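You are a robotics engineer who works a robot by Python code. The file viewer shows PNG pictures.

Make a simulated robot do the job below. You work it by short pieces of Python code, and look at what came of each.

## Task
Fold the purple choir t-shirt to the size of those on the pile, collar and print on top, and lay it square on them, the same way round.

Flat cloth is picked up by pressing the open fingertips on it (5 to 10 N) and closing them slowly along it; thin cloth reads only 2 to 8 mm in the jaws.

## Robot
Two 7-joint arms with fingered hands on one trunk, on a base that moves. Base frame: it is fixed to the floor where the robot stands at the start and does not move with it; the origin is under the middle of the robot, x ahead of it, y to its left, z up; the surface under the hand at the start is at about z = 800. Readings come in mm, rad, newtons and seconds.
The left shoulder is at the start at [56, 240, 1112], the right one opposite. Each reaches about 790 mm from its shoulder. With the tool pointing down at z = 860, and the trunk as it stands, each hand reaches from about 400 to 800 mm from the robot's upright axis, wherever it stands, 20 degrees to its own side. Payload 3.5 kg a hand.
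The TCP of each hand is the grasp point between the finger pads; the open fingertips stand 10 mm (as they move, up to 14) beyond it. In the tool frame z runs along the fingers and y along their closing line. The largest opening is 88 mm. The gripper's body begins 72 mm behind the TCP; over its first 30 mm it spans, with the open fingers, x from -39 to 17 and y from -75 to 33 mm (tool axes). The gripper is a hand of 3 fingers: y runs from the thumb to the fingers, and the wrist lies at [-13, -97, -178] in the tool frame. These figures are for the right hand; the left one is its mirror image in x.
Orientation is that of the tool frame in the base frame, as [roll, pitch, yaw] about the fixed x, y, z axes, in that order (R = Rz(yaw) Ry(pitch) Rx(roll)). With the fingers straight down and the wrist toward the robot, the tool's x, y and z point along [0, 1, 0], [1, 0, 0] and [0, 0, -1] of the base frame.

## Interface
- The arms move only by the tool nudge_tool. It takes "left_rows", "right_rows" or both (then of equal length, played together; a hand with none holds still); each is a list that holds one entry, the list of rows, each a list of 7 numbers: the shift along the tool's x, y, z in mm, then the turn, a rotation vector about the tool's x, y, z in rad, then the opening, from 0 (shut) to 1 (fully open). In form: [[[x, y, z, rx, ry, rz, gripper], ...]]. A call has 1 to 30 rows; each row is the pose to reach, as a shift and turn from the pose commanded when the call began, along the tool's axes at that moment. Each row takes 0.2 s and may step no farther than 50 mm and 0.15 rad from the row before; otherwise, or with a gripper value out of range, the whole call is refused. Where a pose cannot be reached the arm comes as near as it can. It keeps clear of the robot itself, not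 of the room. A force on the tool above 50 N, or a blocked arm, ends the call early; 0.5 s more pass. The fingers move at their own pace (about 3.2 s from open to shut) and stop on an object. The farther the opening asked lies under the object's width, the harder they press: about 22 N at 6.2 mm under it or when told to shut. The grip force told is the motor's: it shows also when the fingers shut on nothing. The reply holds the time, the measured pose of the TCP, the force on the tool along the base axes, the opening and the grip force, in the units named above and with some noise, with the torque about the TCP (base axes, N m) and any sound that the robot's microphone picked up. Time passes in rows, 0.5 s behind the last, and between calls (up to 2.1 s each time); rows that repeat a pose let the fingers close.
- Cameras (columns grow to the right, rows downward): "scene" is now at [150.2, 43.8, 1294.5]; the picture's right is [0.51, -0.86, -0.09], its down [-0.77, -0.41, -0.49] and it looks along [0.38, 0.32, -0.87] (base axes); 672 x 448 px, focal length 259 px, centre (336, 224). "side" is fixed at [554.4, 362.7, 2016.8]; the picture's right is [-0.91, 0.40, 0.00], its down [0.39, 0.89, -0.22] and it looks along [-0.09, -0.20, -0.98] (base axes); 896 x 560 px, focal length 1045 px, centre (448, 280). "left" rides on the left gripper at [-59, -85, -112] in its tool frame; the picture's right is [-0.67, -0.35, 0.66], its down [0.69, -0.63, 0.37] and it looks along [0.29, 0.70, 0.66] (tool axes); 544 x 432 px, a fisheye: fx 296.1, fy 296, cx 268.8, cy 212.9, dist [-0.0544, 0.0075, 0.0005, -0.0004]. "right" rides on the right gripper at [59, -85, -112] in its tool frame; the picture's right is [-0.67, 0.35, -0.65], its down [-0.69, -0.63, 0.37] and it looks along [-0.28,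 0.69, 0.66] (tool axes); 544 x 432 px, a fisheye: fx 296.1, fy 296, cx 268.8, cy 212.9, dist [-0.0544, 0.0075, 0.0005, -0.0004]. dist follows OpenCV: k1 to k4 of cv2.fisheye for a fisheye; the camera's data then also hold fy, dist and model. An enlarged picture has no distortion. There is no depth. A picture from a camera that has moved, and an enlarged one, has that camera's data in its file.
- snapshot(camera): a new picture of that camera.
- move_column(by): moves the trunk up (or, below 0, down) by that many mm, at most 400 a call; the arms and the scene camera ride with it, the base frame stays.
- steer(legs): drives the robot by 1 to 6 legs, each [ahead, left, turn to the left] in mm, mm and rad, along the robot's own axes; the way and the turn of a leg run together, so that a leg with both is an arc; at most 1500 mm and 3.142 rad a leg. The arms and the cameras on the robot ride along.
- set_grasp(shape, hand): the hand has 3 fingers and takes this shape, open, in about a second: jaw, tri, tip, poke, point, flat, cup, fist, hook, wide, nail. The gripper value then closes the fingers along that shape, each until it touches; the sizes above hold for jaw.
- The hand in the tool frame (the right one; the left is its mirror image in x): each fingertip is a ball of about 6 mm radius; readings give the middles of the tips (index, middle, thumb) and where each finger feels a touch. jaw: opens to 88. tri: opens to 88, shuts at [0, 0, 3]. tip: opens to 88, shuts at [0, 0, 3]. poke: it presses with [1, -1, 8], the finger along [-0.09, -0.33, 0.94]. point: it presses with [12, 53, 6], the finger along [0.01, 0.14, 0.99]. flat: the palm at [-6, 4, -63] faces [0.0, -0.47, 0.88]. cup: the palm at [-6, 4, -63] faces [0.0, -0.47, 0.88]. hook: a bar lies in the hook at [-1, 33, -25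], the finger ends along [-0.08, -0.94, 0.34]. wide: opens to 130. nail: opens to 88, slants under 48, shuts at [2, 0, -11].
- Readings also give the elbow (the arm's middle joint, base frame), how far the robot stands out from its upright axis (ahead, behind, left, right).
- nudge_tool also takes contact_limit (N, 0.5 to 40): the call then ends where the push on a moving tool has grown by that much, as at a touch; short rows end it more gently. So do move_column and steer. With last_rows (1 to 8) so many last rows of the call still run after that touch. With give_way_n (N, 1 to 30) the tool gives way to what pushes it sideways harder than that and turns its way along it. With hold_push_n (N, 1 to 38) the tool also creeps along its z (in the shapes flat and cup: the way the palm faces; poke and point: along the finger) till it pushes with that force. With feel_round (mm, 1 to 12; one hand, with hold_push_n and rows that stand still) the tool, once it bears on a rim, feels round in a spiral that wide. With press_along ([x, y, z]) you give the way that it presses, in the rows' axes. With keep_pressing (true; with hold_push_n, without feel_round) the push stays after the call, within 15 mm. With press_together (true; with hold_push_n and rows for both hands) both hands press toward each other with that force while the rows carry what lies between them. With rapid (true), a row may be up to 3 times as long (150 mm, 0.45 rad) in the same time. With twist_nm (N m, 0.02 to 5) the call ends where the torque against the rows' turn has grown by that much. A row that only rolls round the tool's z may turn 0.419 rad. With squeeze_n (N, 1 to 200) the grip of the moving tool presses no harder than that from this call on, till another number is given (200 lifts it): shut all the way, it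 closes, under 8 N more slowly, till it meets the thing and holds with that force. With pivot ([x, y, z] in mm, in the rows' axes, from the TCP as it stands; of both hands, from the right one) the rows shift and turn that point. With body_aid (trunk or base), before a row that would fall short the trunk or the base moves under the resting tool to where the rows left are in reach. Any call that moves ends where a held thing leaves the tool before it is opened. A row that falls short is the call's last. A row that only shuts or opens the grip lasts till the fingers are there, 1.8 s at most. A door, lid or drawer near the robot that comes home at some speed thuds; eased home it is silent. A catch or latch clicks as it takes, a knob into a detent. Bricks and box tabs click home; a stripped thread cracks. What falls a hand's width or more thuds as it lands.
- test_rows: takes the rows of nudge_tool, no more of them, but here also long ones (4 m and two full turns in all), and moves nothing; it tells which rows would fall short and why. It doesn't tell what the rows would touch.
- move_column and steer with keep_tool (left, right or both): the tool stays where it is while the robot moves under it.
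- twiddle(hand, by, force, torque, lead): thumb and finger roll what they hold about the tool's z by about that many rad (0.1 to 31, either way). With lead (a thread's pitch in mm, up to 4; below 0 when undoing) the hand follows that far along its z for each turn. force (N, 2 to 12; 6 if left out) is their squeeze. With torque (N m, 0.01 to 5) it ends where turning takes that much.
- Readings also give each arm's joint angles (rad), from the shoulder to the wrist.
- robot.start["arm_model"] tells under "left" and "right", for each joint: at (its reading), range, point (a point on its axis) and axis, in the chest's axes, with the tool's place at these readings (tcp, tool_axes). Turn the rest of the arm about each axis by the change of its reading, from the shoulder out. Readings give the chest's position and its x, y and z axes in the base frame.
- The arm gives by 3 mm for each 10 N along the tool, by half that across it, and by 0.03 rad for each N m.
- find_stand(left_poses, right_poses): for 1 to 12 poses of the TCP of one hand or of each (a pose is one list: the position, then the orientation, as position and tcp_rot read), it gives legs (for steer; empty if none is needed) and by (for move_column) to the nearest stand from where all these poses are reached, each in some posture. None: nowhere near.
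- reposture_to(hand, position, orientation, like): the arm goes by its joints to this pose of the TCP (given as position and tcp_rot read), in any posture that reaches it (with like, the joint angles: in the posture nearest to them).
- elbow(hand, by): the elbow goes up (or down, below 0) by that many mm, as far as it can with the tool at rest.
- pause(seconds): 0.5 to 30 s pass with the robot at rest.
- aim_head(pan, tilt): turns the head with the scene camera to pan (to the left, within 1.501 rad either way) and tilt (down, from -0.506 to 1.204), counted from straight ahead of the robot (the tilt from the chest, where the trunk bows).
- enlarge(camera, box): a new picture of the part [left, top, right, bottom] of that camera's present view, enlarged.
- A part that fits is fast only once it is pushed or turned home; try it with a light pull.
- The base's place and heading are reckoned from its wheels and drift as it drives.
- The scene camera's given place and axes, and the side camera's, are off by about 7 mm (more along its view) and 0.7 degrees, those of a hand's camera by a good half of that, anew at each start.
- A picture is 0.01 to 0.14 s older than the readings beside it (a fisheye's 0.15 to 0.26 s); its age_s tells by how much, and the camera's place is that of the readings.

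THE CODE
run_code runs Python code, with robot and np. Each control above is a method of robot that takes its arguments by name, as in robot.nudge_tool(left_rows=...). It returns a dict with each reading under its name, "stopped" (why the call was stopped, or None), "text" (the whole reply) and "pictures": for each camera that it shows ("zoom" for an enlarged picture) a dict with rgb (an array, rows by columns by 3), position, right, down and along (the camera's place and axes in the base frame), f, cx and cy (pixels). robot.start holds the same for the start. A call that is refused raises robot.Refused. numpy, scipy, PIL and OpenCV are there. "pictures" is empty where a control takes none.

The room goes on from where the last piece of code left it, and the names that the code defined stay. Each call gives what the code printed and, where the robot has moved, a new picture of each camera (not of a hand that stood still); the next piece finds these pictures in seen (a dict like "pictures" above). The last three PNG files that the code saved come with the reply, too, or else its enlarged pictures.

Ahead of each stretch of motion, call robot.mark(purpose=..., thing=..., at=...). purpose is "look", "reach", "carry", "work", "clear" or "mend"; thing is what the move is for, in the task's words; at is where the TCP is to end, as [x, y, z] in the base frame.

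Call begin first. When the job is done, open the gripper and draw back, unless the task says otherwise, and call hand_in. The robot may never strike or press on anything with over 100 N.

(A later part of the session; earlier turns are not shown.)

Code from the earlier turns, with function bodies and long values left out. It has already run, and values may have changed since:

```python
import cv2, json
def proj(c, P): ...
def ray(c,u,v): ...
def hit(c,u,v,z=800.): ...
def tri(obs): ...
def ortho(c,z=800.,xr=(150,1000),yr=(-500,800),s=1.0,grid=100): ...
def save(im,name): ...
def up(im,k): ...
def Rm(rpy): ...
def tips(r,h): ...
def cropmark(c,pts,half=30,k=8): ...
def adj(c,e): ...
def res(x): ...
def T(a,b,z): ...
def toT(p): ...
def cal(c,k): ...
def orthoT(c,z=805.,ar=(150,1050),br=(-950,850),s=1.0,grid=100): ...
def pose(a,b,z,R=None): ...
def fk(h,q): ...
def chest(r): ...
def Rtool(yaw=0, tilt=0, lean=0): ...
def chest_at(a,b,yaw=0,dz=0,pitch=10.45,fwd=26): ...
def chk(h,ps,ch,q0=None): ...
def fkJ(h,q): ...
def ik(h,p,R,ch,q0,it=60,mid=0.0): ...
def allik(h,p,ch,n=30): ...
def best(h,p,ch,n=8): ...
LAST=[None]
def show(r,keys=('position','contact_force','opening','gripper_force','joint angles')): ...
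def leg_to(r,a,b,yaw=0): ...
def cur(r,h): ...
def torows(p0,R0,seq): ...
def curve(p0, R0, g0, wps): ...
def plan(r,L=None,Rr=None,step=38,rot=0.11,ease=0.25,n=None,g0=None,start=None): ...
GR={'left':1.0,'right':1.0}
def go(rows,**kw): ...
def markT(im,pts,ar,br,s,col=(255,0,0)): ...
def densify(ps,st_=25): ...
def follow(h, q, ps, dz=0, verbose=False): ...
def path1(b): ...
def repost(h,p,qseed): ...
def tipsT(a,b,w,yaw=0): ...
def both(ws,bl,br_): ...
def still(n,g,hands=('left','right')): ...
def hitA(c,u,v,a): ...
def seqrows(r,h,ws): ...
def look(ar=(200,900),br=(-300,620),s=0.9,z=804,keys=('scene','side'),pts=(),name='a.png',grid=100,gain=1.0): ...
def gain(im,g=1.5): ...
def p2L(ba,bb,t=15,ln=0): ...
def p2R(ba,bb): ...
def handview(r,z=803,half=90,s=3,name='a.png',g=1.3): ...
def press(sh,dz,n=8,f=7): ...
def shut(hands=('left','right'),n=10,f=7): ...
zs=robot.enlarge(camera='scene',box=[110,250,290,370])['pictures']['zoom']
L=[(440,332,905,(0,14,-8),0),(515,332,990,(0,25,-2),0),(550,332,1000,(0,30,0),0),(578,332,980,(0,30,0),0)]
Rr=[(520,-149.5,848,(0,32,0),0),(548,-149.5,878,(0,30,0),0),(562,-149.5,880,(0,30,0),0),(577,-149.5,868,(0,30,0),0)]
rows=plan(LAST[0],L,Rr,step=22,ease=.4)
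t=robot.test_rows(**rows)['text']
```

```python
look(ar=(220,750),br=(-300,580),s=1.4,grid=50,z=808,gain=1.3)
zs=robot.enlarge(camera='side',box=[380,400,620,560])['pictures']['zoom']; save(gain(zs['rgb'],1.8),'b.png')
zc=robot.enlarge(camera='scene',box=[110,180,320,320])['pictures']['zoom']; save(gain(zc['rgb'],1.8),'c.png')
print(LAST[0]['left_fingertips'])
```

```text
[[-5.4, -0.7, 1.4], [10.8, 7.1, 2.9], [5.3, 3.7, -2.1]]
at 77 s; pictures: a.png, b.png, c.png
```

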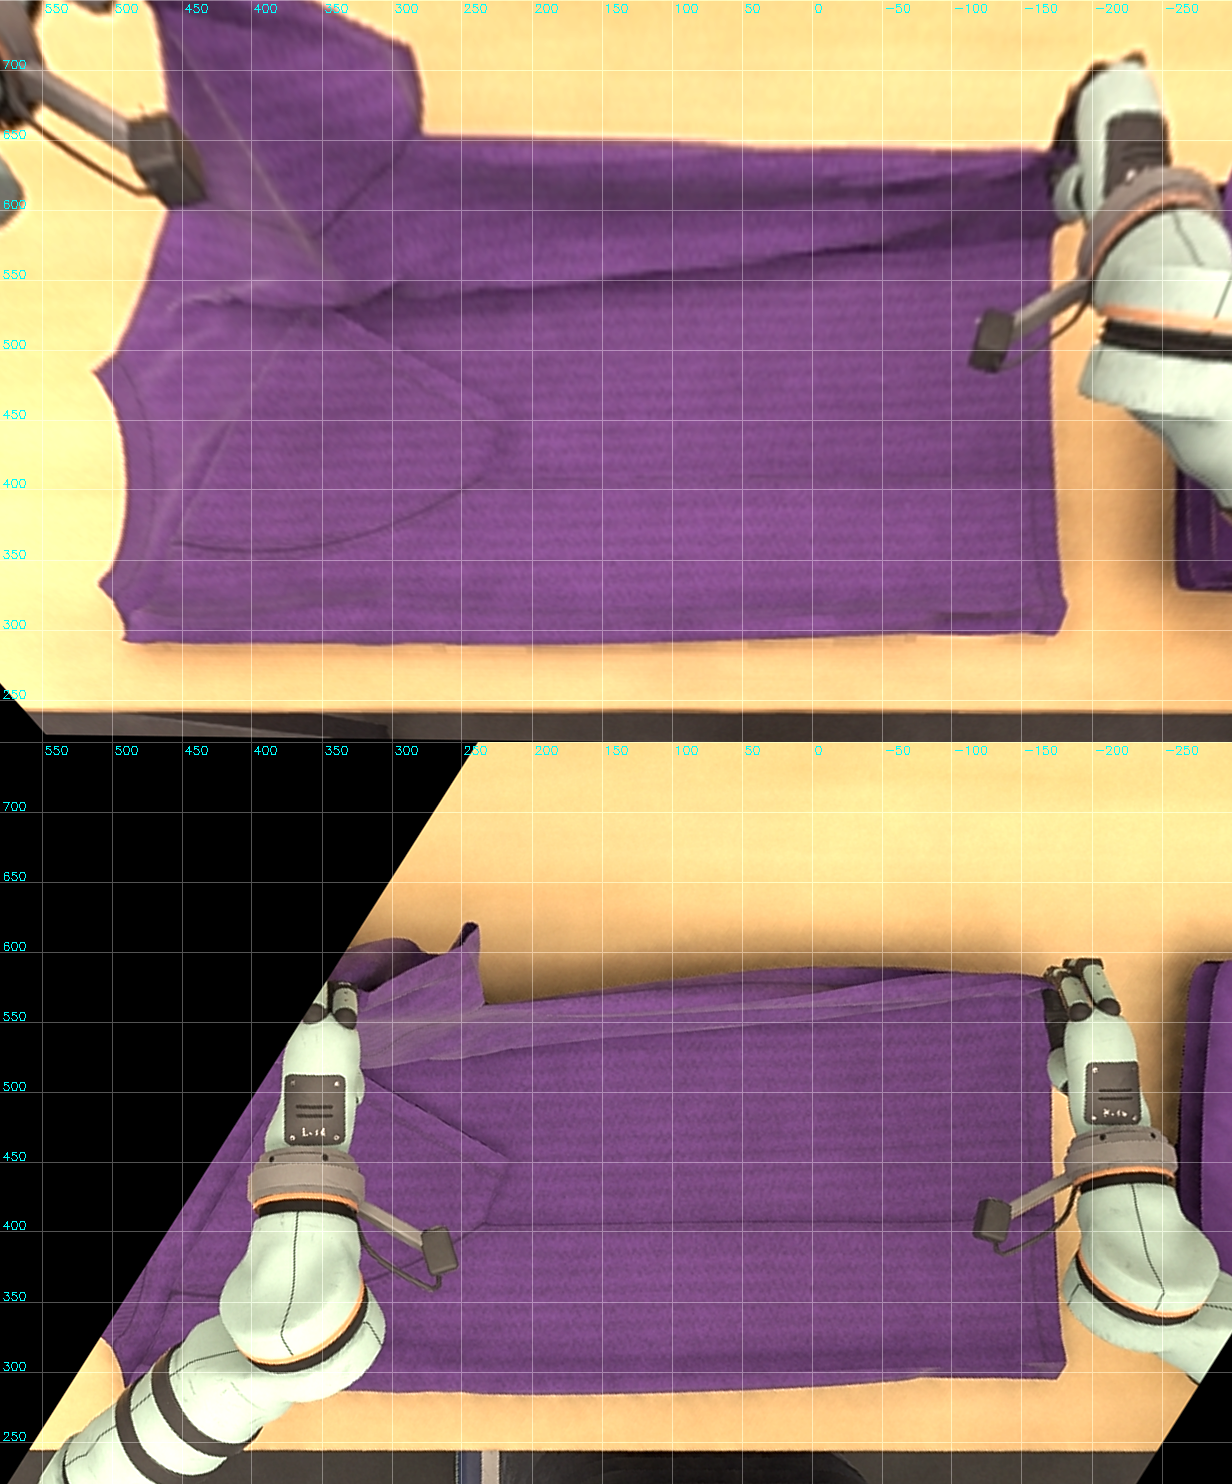

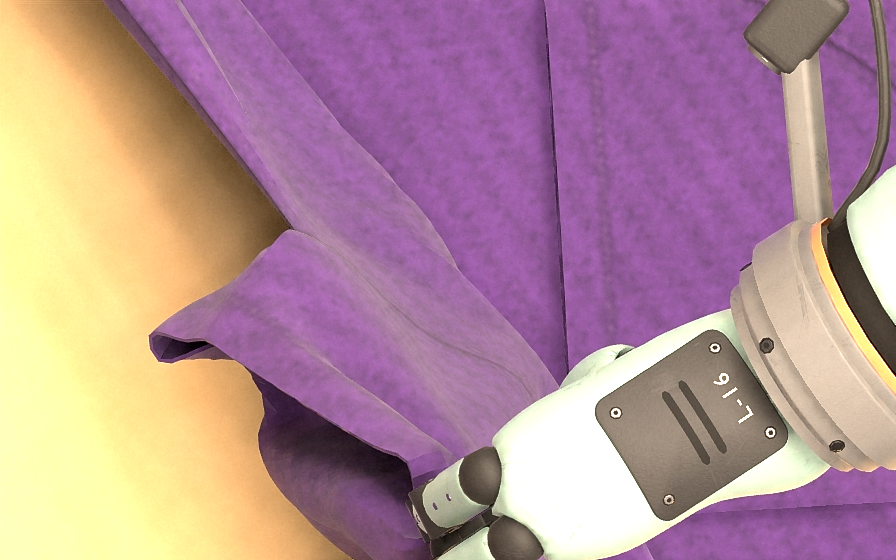

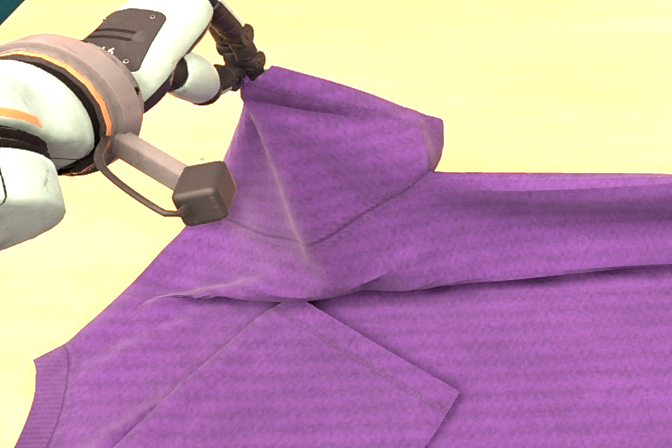

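```python
robot.mark(purpose='work',thing='purple choir t-shirt, fold the second side in',at=T(378,332,826).tolist())
L=[(552,332,988,(0,30,0),0),(520,332,968,(0,28,-3),0),(450,332,899,(0,20,-9),0),(378,332,826,(0,11,-12),0)]
Rr=[(563,-149.5,872,(0,30,0),0),(553,-149.5,865,(0,32,0),0),(532,-149.5,845,(0,36,0),0),(509,-149.5,825,(0,38,0),0)]
rows=plan(LAST[0],L,Rr,step=20,ease=.4)
t=robot.test_rows(**rows)['text']; print(len(rows['left_rows'][0]),t)
if t.startswith('every'): r=go(rows)
look(ar=(220,650),br=(-300,580),s=1.6,grid=50,z=808,gain=1.3)
```

```text
17 every row is in reach
left fingertips at the last pose, as now bent (base frame): [[327.0, 377.0, 825.0], [332.0, 393.0, 822.0], [328.0, 388.0, 828.0]]
right fingertips at the last pose, as now bent (base frame): [[534.0, -72.0, 828.0], [536.0, -82.0, 828.0], [524.0, -75.0, 822.0]]
t 80.6 stopped: None
left T [378.1 331.1 826.2] z [ 0.19 -0.2  -0.96] y [0.98 0.   0.19] F [0.3, -0.1, 1.5] open 0.0 gf 22.0 q [-0.23  0.95  0.05  2.46  0.85 -1.14  1.06]
right T [ 508.8 -149.1  825.1] z [ 0.61 -0.   -0.79] y [0.79 0.01 0.61] F [0.7, -1.4, 2.3] open 5.8 gf 22.1 q [ 0.38  0.79 -0.7   2.18 -0.12 -1.26  1.6 ]
base T [-0.3 37.4] hd -0.21 chest [  27.   40. 1114.] pitch 10.5 [-193.0, 261.0]
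  > left joints allow a turn about the tool's z of: [0.524, -0.175]
  > right joints allow a turn about the tool's z of: [1.222, -2.269]
at 81 s; pictures: scene, right, left, side, a.png
```

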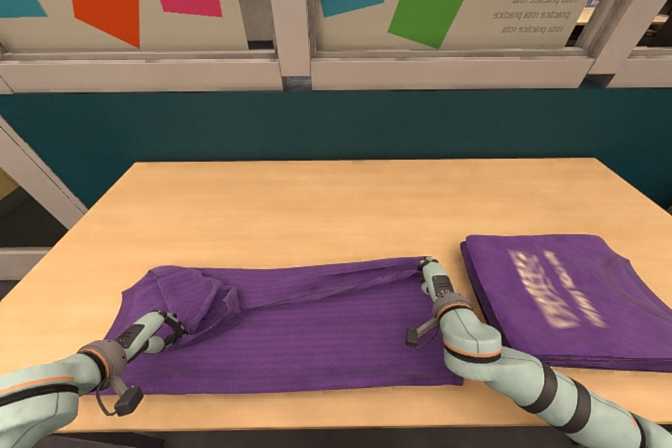

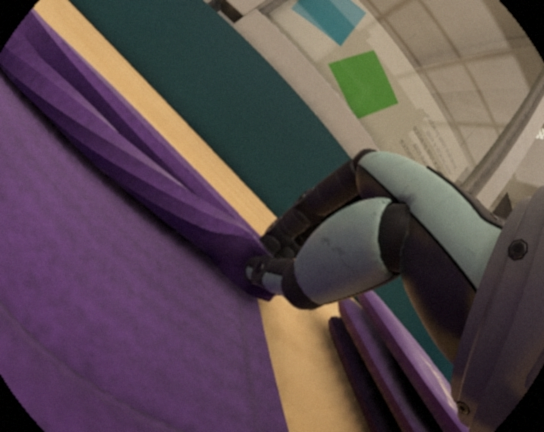

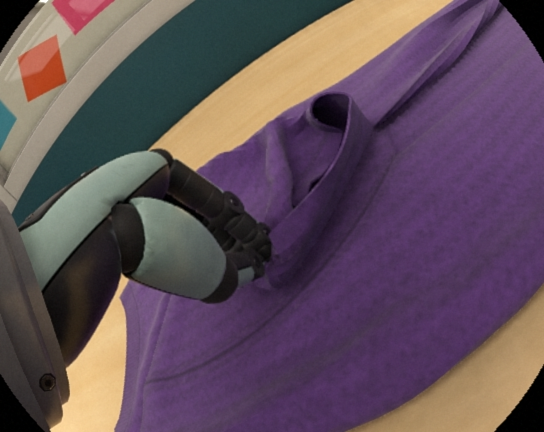

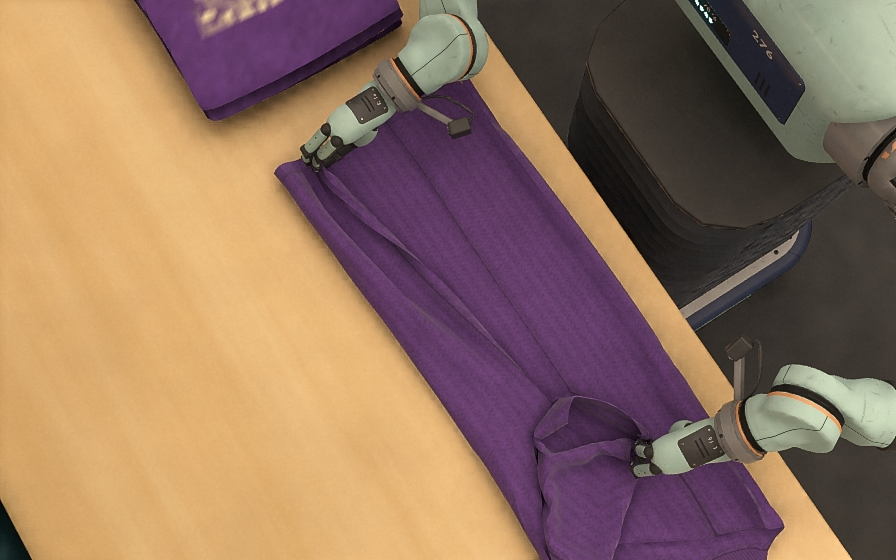

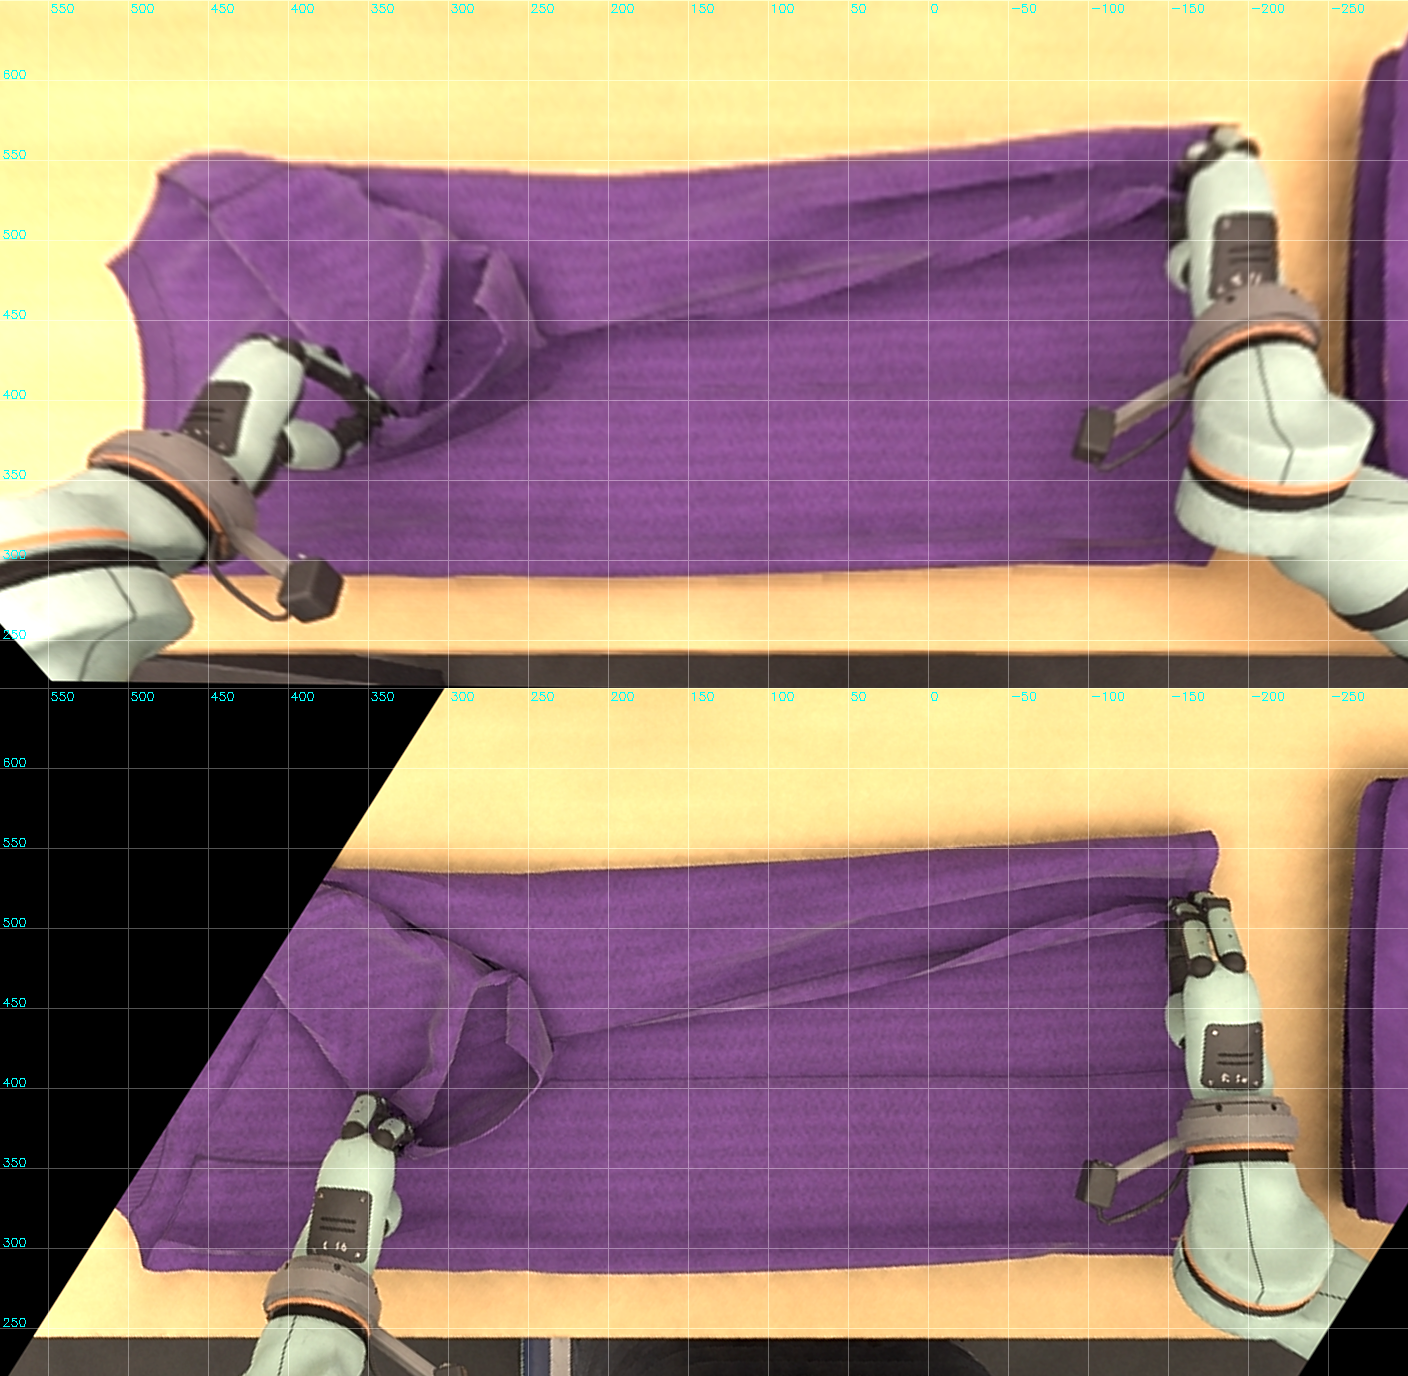

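```python
robot.mark(purpose='clear',thing='purple choir t-shirt',at=T(380,335,900).tolist())
r=LAST[0]
L=[(378,332,826,(0,10,-13),.1),(377,332,826,(0,8,-15),.2),(375,332,826,(0,6,-17),.28),(370,332,826,(0,3,-19),.33),(362,332,826,(0,0,-21),.35),(354,332,827,(0,-2,-23),.35),(349,332,831,(0,-4,-24),.35),(348,333,843,(0,-5,-24),.38),(355,334,862,(0,-5,-22),.42),(368,335,882,(0,-4,-19),.46),(382,336,897,(0,-2,-16),.5),(388,336,902,(0,-1,-15),.5)]
Rr=[(508,-149.5,825,(0,33,0),.12),(506,-149.5,825,(0,27,0),.2),(502,-149.5,824,(0,21,0),.27),(494,-149.5,823,(0,15,0),.3),(482,-149.5,822,(0,10,0),.3),(469,-149.5,822,(0,6,0),.3),(458,-149.5,825,(0,4,0),.3),(451,-149.5,837,(0,2,0),.34),(449,-149.5,857,(0,0,0),.4),(450,-149.5,879,(0,0,0),.45),(452,-149.5,896,(0,0,0),.5),(453,-149.5,902,(0,0,0),.5)]
rows=dict(left_rows=seqrows(r,'left',L),right_rows=seqrows(r,'right',Rr))
t=robot.test_rows(**rows)['text']; print(t)
if t.startswith('every'):
    r=go(rows); look(ar=(220,650),br=(-300,580),s=1.6,grid=50,z=808,gain=1.3)
```

```text
every row is in reach
left fingertips at the last pose, as now bent (base frame): [[335.0, 384.0, 902.0], [340.0, 399.0, 896.0], [338.0, 395.0, 902.0]]
right fingertips at the last pose, as now bent (base frame): [[479.0, -80.0, 898.0], [480.0, -90.0, 898.0], [467.0, -84.0, 900.0]]
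t 83.5 stopped: None
left T [387.5 336.6 901.7] z [-0.02 -0.26 -0.96] y [ 1.   -0.   -0.02] F [0.1, 0.8, -0.1] open 41.2 gf 0.0 q [-0.1   1.4   0.2   2.43  1.42 -1.22  1.3 ]
right T [ 452.3 -149.5  901.6] z [ 0.01  0.   -1.  ] y [ 1.   -0.    0.01] F [1.1, -1.1, 0.3] open 42.9 gf 0.0 q [ 0.71  0.84 -0.44  2.35  1.4  -2.24  1.8 ]
base T [-0.3 37.4] hd -0.21 chest [  27.   40. 1114.] pitch 10.5 [-193.0, 261.0]
  > left joints allow a turn about the tool's z of: [2.094, -1.047]
  > right joints allow a turn about the tool's z of: [0.524, -2.618]
at 84 s; pictures: scene, right, left, side, a.png
```

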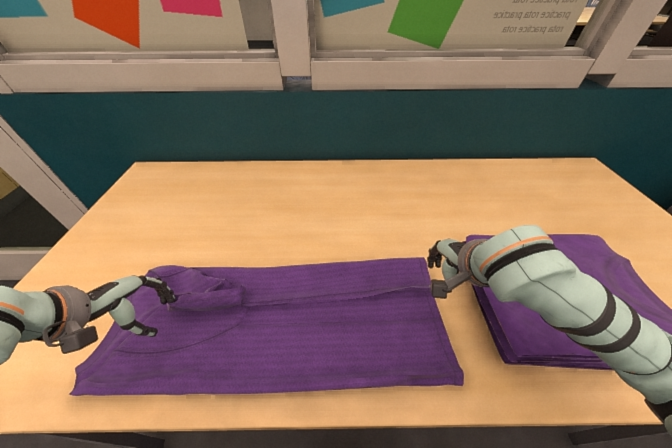

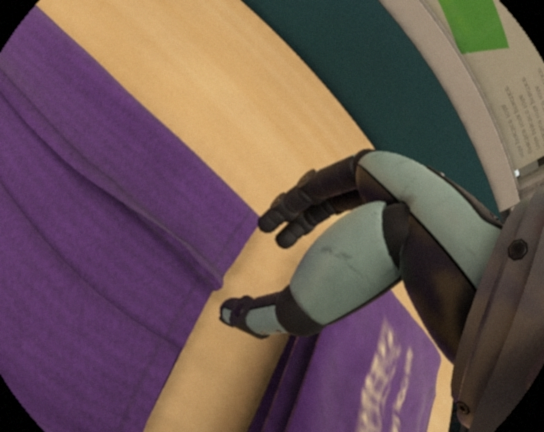

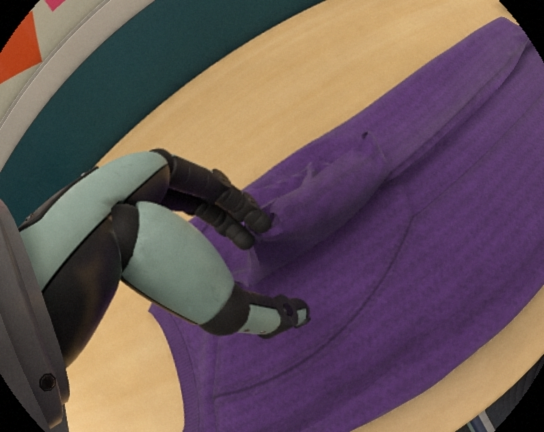

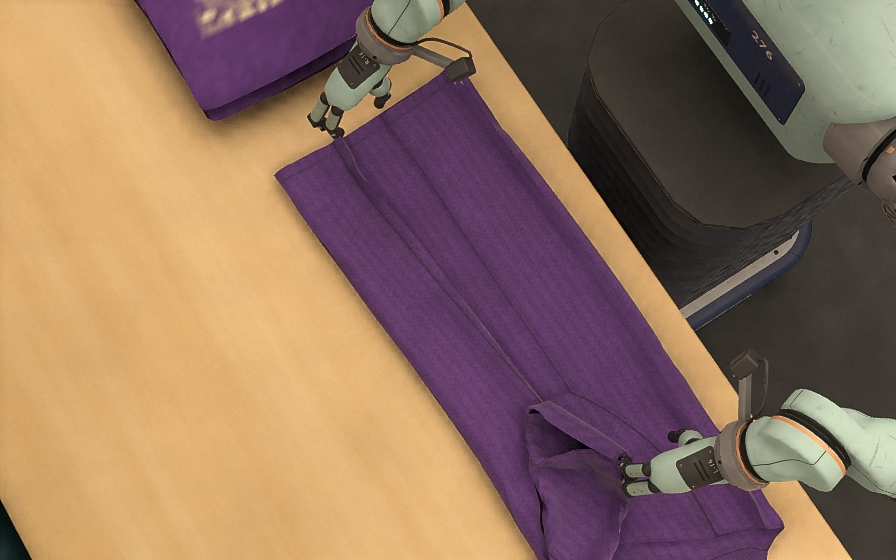

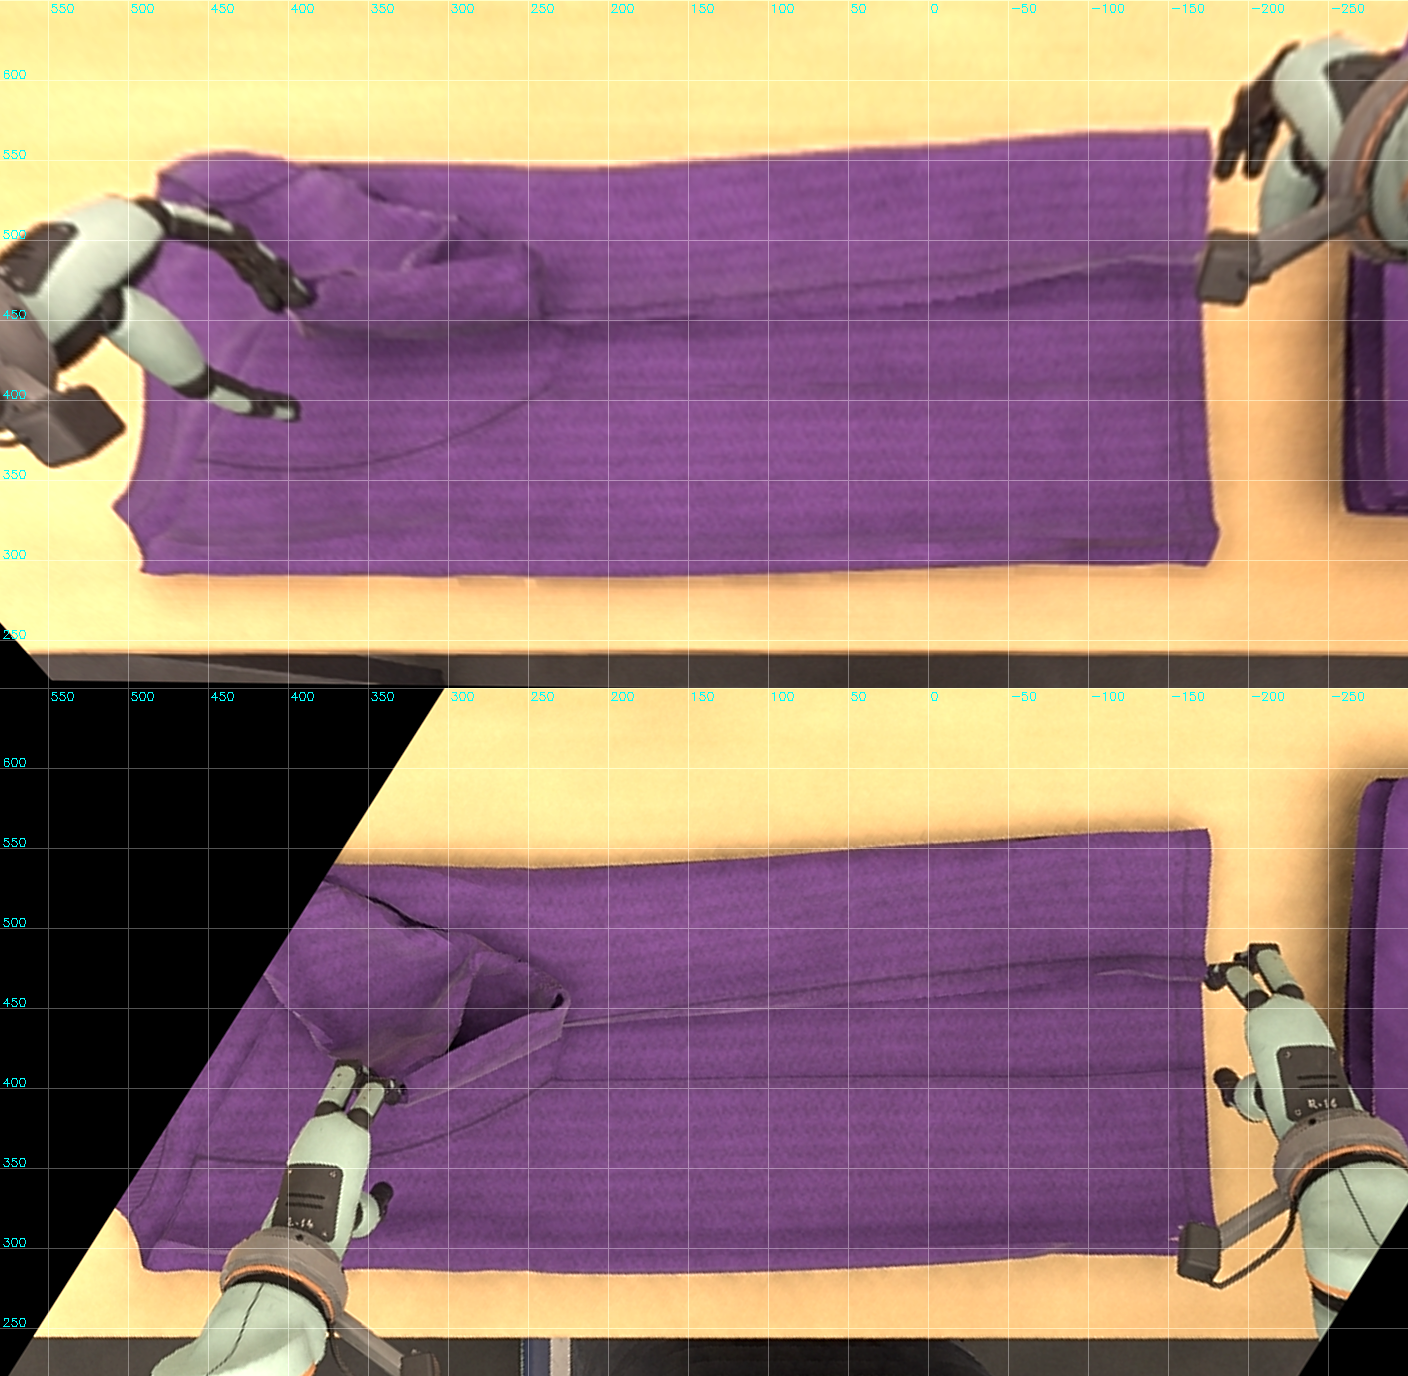

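```python
print(LAST[0]['left_fingertips'])
zl=robot.enlarge(camera='left',box=[180,130,400,310])['pictures']['zoom']; save(gain(zl['rgb'],2),'a.png')
zs=robot.enlarge(camera='side',box=[510,390,720,560])['pictures']['zoom']; save(gain(zs['rgb'],1.8),'b.png')
zc=robot.enlarge(camera='scene',box=[110,250,260,350])['pictures']['zoom']; save(gain(zc['rgb'],1.8),'c.png')
```

```text
[[-5.0, 27.9, 3.4], [10.5, 27.2, 4.3], [0.2, -28.3, 2.6]]
at 84 s; pictures: a.png, b.png, c.png
```

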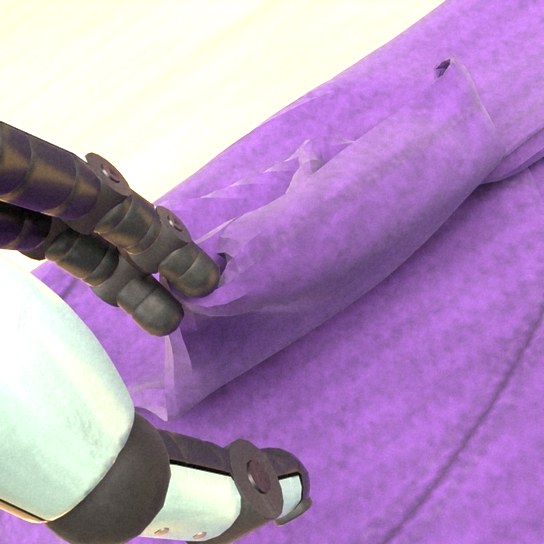

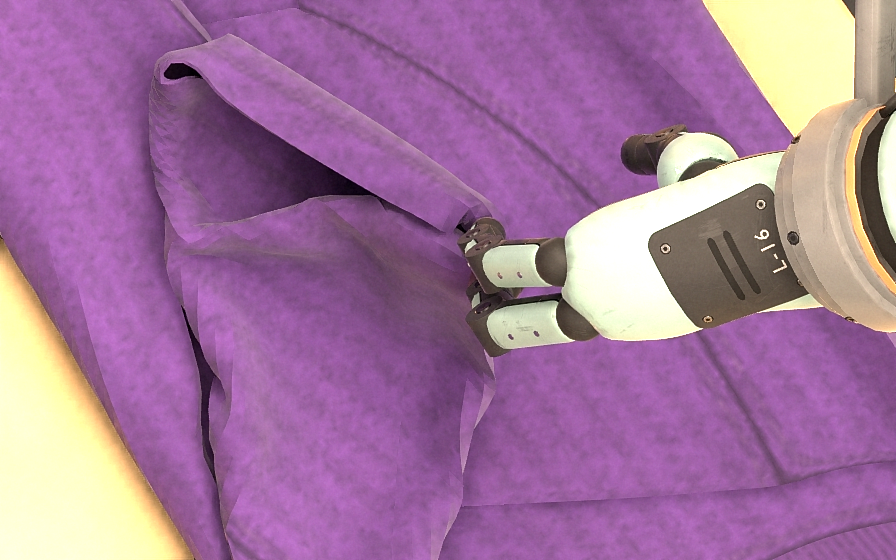

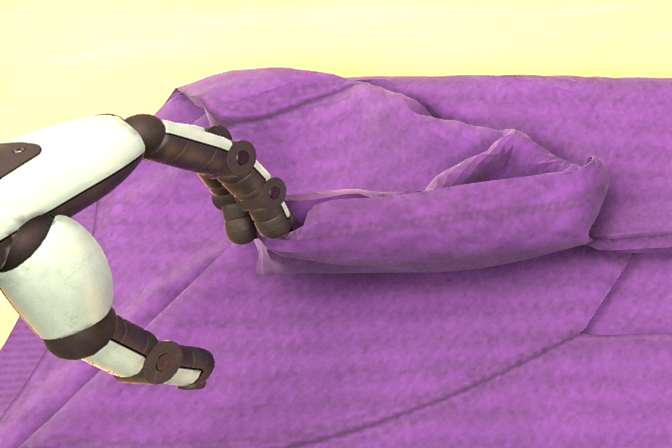

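```python
robot.mark(purpose='mend',thing='sleeve of the purple choir t-shirt, caught between the fingers',at=T(328,332,831).tolist())
for tl,ln in ((-4,-24),(-6,-30),(-8,-35)):
    rows=plan(LAST[0],[(355,334,865,(0,tl*.7,ln*.85),.85),(326,332,832,(0,tl,ln),1.0)],None,step=14,ease=.4)
    t=robot.test_rows(**rows)['text']; print(tl,ln,t)
    if t.startswith('every'):
        r=go(rows); print(r['left_fingertips'])
        r=robot.set_grasp(shape='tip',hand='left'); show(r); print(r['left_fingertips']); GR['left']=1.0
        break
zl=robot.enlarge(camera='left',box=[170,120,420,370])['pictures']['zoom']; save(gain(zl['rgb'],2),'a.png')
zs=robot.enlarge(camera='side',box=[510,390,720,560])['pictures']['zoom']; save(gain(zs['rgb'],1.8),'b.png')
zc=robot.enlarge(camera='scene',box=[100,250,280,380])['pictures']['zoom']; save(gain(zc['rgb'],1.8),'c.png')
```

```text
-4 -24 every row is in reach
left fingertips at the last pose, as now bent (base frame): [[303.0, 374.0, 829.0], [301.0, 387.0, 822.0], [247.0, 370.0, 831.0]]
t 85.9 stopped: None
left T [326.1 331.9 832.1] z [-0.06 -0.41 -0.91] y [ 1.   -0.   -0.06] F [-0.2, 0.8, 1.2] open 87.0 gf 0.1 q [-0.4   1.12  0.22  2.45  1.31 -1.06  1.03]
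right T [ 452.7 -150.   902. ] z [ 0.01  0.   -1.  ] y [ 1.   -0.    0.01] F [1.5, -1.7, 0.9] open 42.9 gf 0.1 q [ 0.71  0.84 -0.44  2.35  1.4  -2.24  1.8 ]
base T [-0.3 37.4] hd -0.21 chest [  27.   40. 1115.] pitch 10.4 [-193.0, 261.0]
  > left joints allow a turn about the tool's z of: [2.269, -0.175]
[[-4.5, 45.3, 4.7], [9.6, 50.3, 3.5], [-0.7, -50.3, 1.1]]
t 87.0 stopped: None
left T [326.1 331.9 832.1] z [-0.06 -0.41 -0.91] y [ 1.   -0.   -0.06] F [-0.1, 0.9, 1.1] open 81.8 gf 0.0 q [-0.4   1.12  0.22  2.45  1.31 -1.06  1.03]
right T [ 452.5 -150.   902.1] z [ 0.01  0.   -1.  ] y [ 1.   -0.    0.01] F [1.6, -1.6, 0.9] open 42.9 gf 0.0 q [ 0.71  0.84 -0.44  2.35  1.4  -2.24  1.8 ]
base T [-0.3 37.4] hd -0.21 chest [  27.   40. 1115.] pitch 10.4 [-193.0, 261.0]
[[-1.2, 48.5, 2.7], [8.1, -3.2, -34.3], [0.3, -49.7, 0.7]]
at 89 s; pictures: scene, left, side, a.png, b.png, c.png
```

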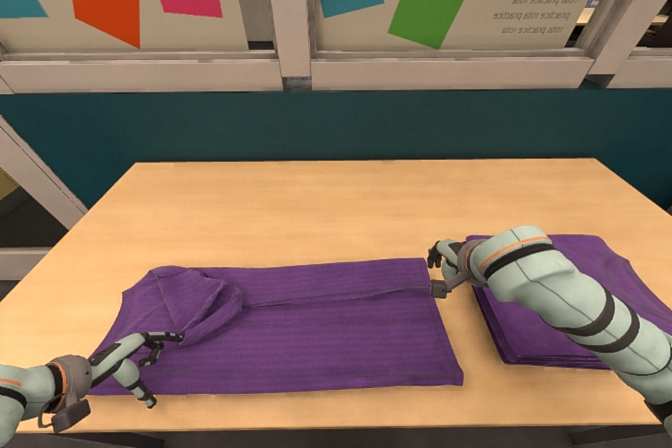

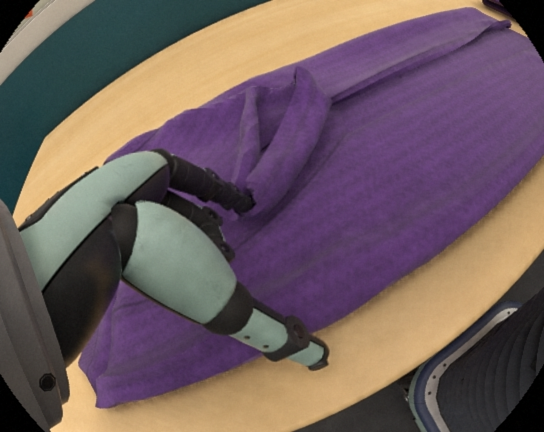

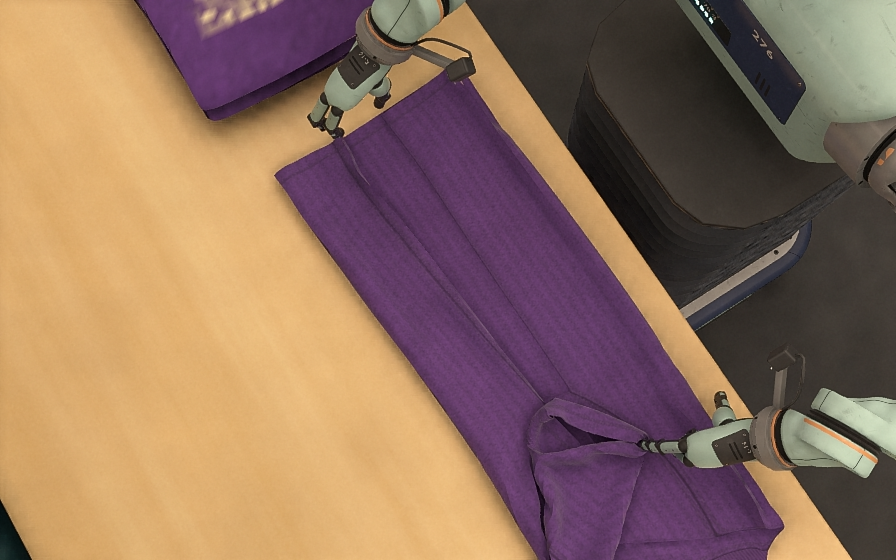

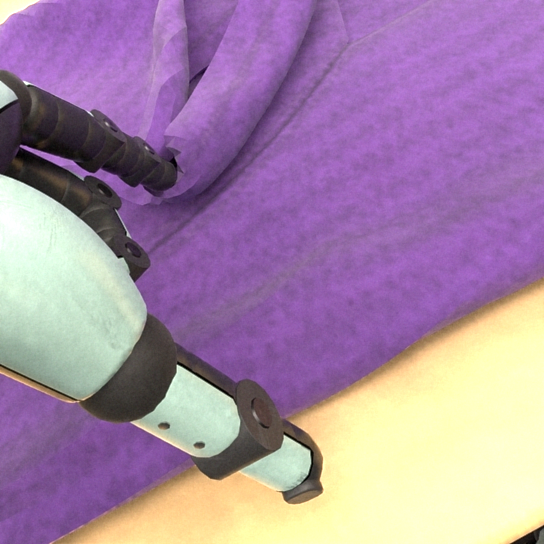

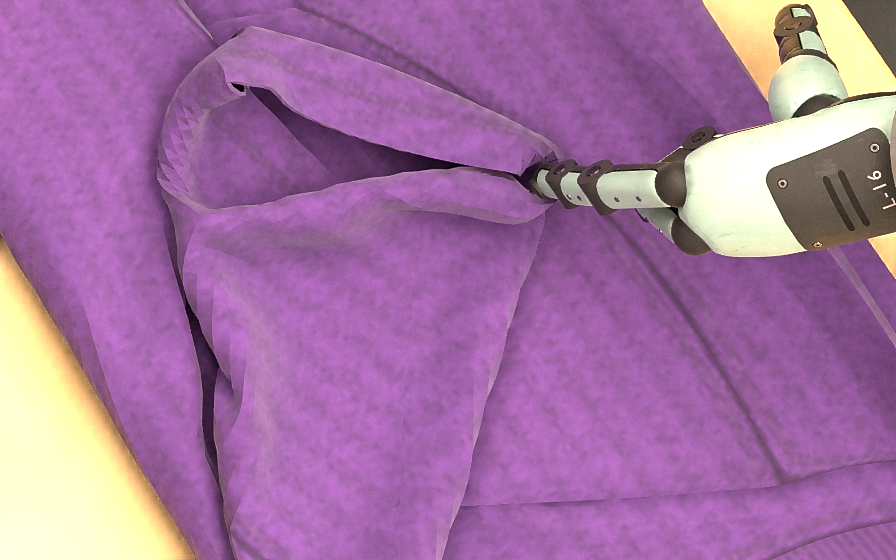

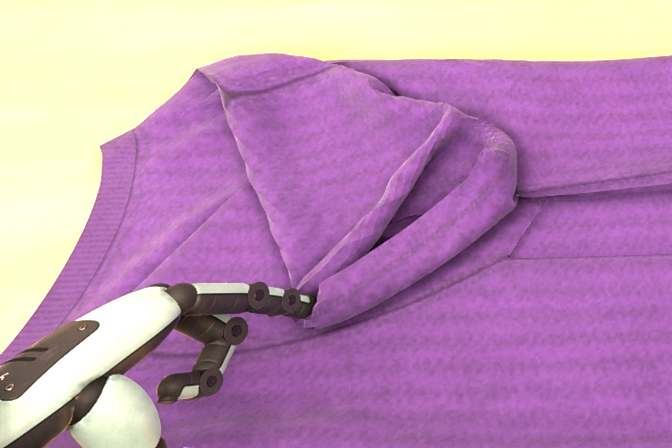

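```python
zl=robot.enlarge(camera='left',box=[200,155,295,250])['pictures']['zoom']; save(gain(zl['rgb'],2.2),'a.png')
zs=robot.enlarge(camera='side',box=[570,400,720,494])['pictures']['zoom']; save(gain(cv2.resize(zs['rgb'][120:440,200:700],None,fx=2,fy=2,interpolation=cv2.INTER_CUBIC),2),'b.png')
zc=robot.enlarge(camera='scene',box=[130,295,242,370])['pictures']['zoom']; save(gain(zc['rgb'],2),'c.png')
print(robot.pause(seconds=0.5)['text'] if False else LAST[0]['text'])
```

```text
time: 87.0
left_position: [274.4, 375.7, 832.1]
left_tcp_rot: [-3.073, 0.418, 1.74]
left_contact_force: [-0.1, 0.9, 1.1]
left_torque: [0.01, 0.1, 0.12]
left_opening: 81.8
left_gripper_force: 0.0
left_shape: tip
left_fingertips: [[-1.2, 48.5, 2.7], [8.1, -3.2, -34.3], [0.3, -49.7, 0.7]]
left_joint angles: [-0.403, 1.119, 0.218, 2.452, 1.309, -1.056, 1.031]
left_elbow: [-95.0, 544.0, 1002.0]
right_position: [469.5, -82.7, 902.1]
right_tcp_rot: [3.131, -0.004, 1.714]
right_contact_force: [1.6, -1.6, 0.9]
right_torque: [0.09, 0.31, 0.31]
right_opening: 42.9
right_gripper_force: 0.0
right_shape: jaw
right_fingertips: [[5.0, 27.1, 3.1], [-8.9, 27.7, 3.3], [-0.8, -29.6, 3.3]]
right_joint angles: [0.712, 0.843, -0.44, 2.351, 1.395, -2.239, 1.798]
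right_elbow: [296.0, -353.0, 947.0]
trunk travel left (down, up): [-193.0, 261.0]
robot x, y, heading: [-5.7, 37.0, 0.142]
stands out: [510.0, 260.0, 590.0, 510.0]
chest position: [20.4, 43.8, 1115.0]
chest axes: [[0.9737, 0.1383, -0.1812], [-0.1408, 0.99, -0.0005], [0.1793, 0.026, 0.9834]]
head pan, tilt: [0.0, 0.621]
at 92 s; pictures: a.png, b.png, c.png
```

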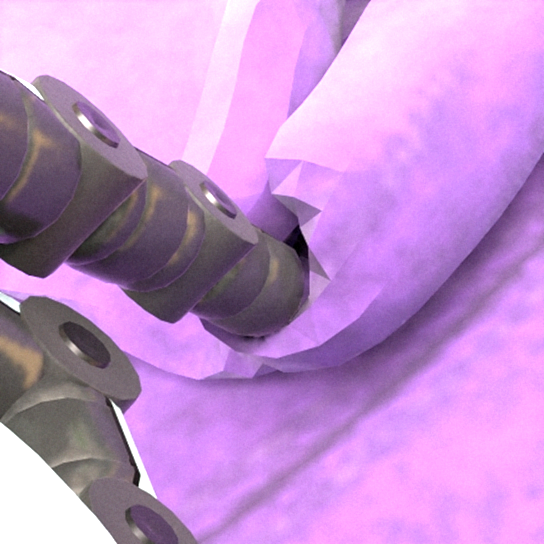

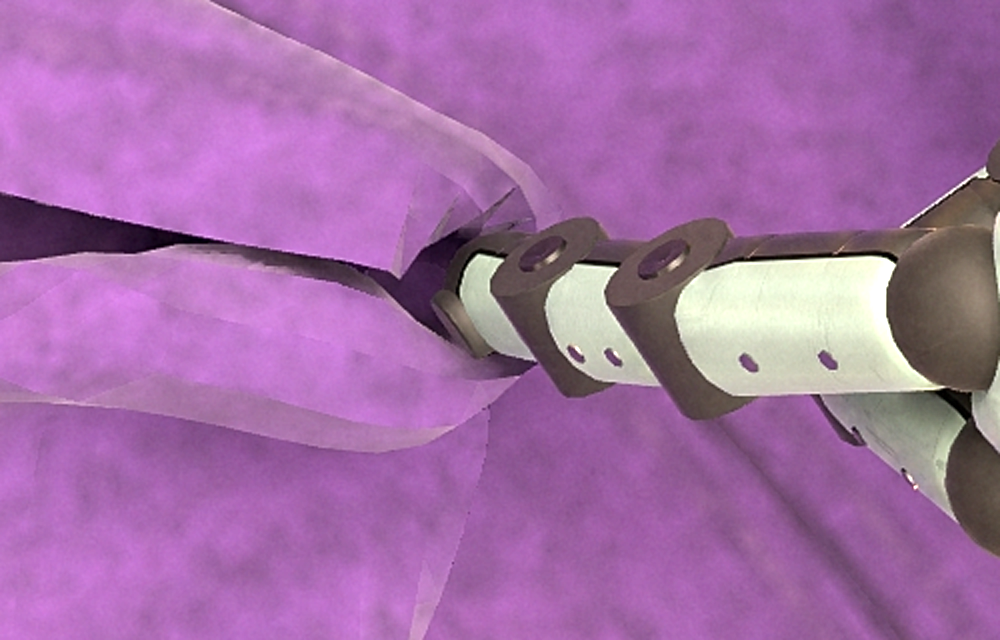

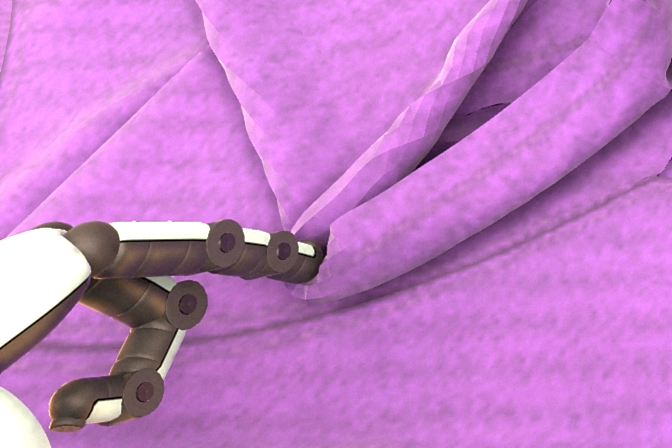

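```python
robot.mark(purpose='mend',thing='sleeve of the purple choir t-shirt, slack outer layer',at=T(400,325,880).tolist())
rows=plan(LAST[0],[(328,342,855,(0,-4,-24),1.0),(365,338,882,(0,-3,-20),.8),(405,322,885,(0,0,-12),.6)],None,step=18,ease=.4)
t=robot.test_rows(**rows)['text']; print(t)
if t.startswith('every'): r=go(rows)
zl=robot.enlarge(camera='left',box=[170,100,420,350])['pictures']['zoom']; save(gain(zl['rgb'],2),'a.png')
zs=robot.enlarge(camera='side',box=[510,390,720,560])['pictures']['zoom']; save(gain(zs['rgb'],1.8),'b.png')
zc=robot.enlarge(camera='scene',box=[100,250,280,380])['pictures']['zoom']; save(gain(zc['rgb'],1.8),'c.png')
```

```text
every row is in reach
left fingertips at the last pose, as now bent (base frame): [[403.0, 384.0, 882.0], [349.0, 393.0, 921.0], [305.0, 370.0, 884.0]]
t 94.6 stopped: None
left T [405.8 322.3 884.8] z [-0.   -0.21 -0.98] y [ 1.  0. -0.] F [-1.3, -0.2, 0.3] open 55.4 gf 3.6 q [ 0.12  1.39 -0.06  2.42  1.29 -1.28  1.41]
right T [ 452.4 -150.   902.2] z [ 0.01  0.   -1.  ] y [ 1.   -0.    0.01] F [1.4, -1.8, 0.5] open 42.9 gf 0.0 q [ 0.72  0.84 -0.44  2.36  1.4  -2.24  1.8 ]
base T [-0.3 37.4] hd -0.21 chest [  27.   40. 1114.] pitch 10.5 [-193.0, 261.0]
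  > left joints allow a turn about the tool's z of: [2.269, -0.873]
at 95 s; pictures: scene, left, side, a.png, b.png, c.png
```

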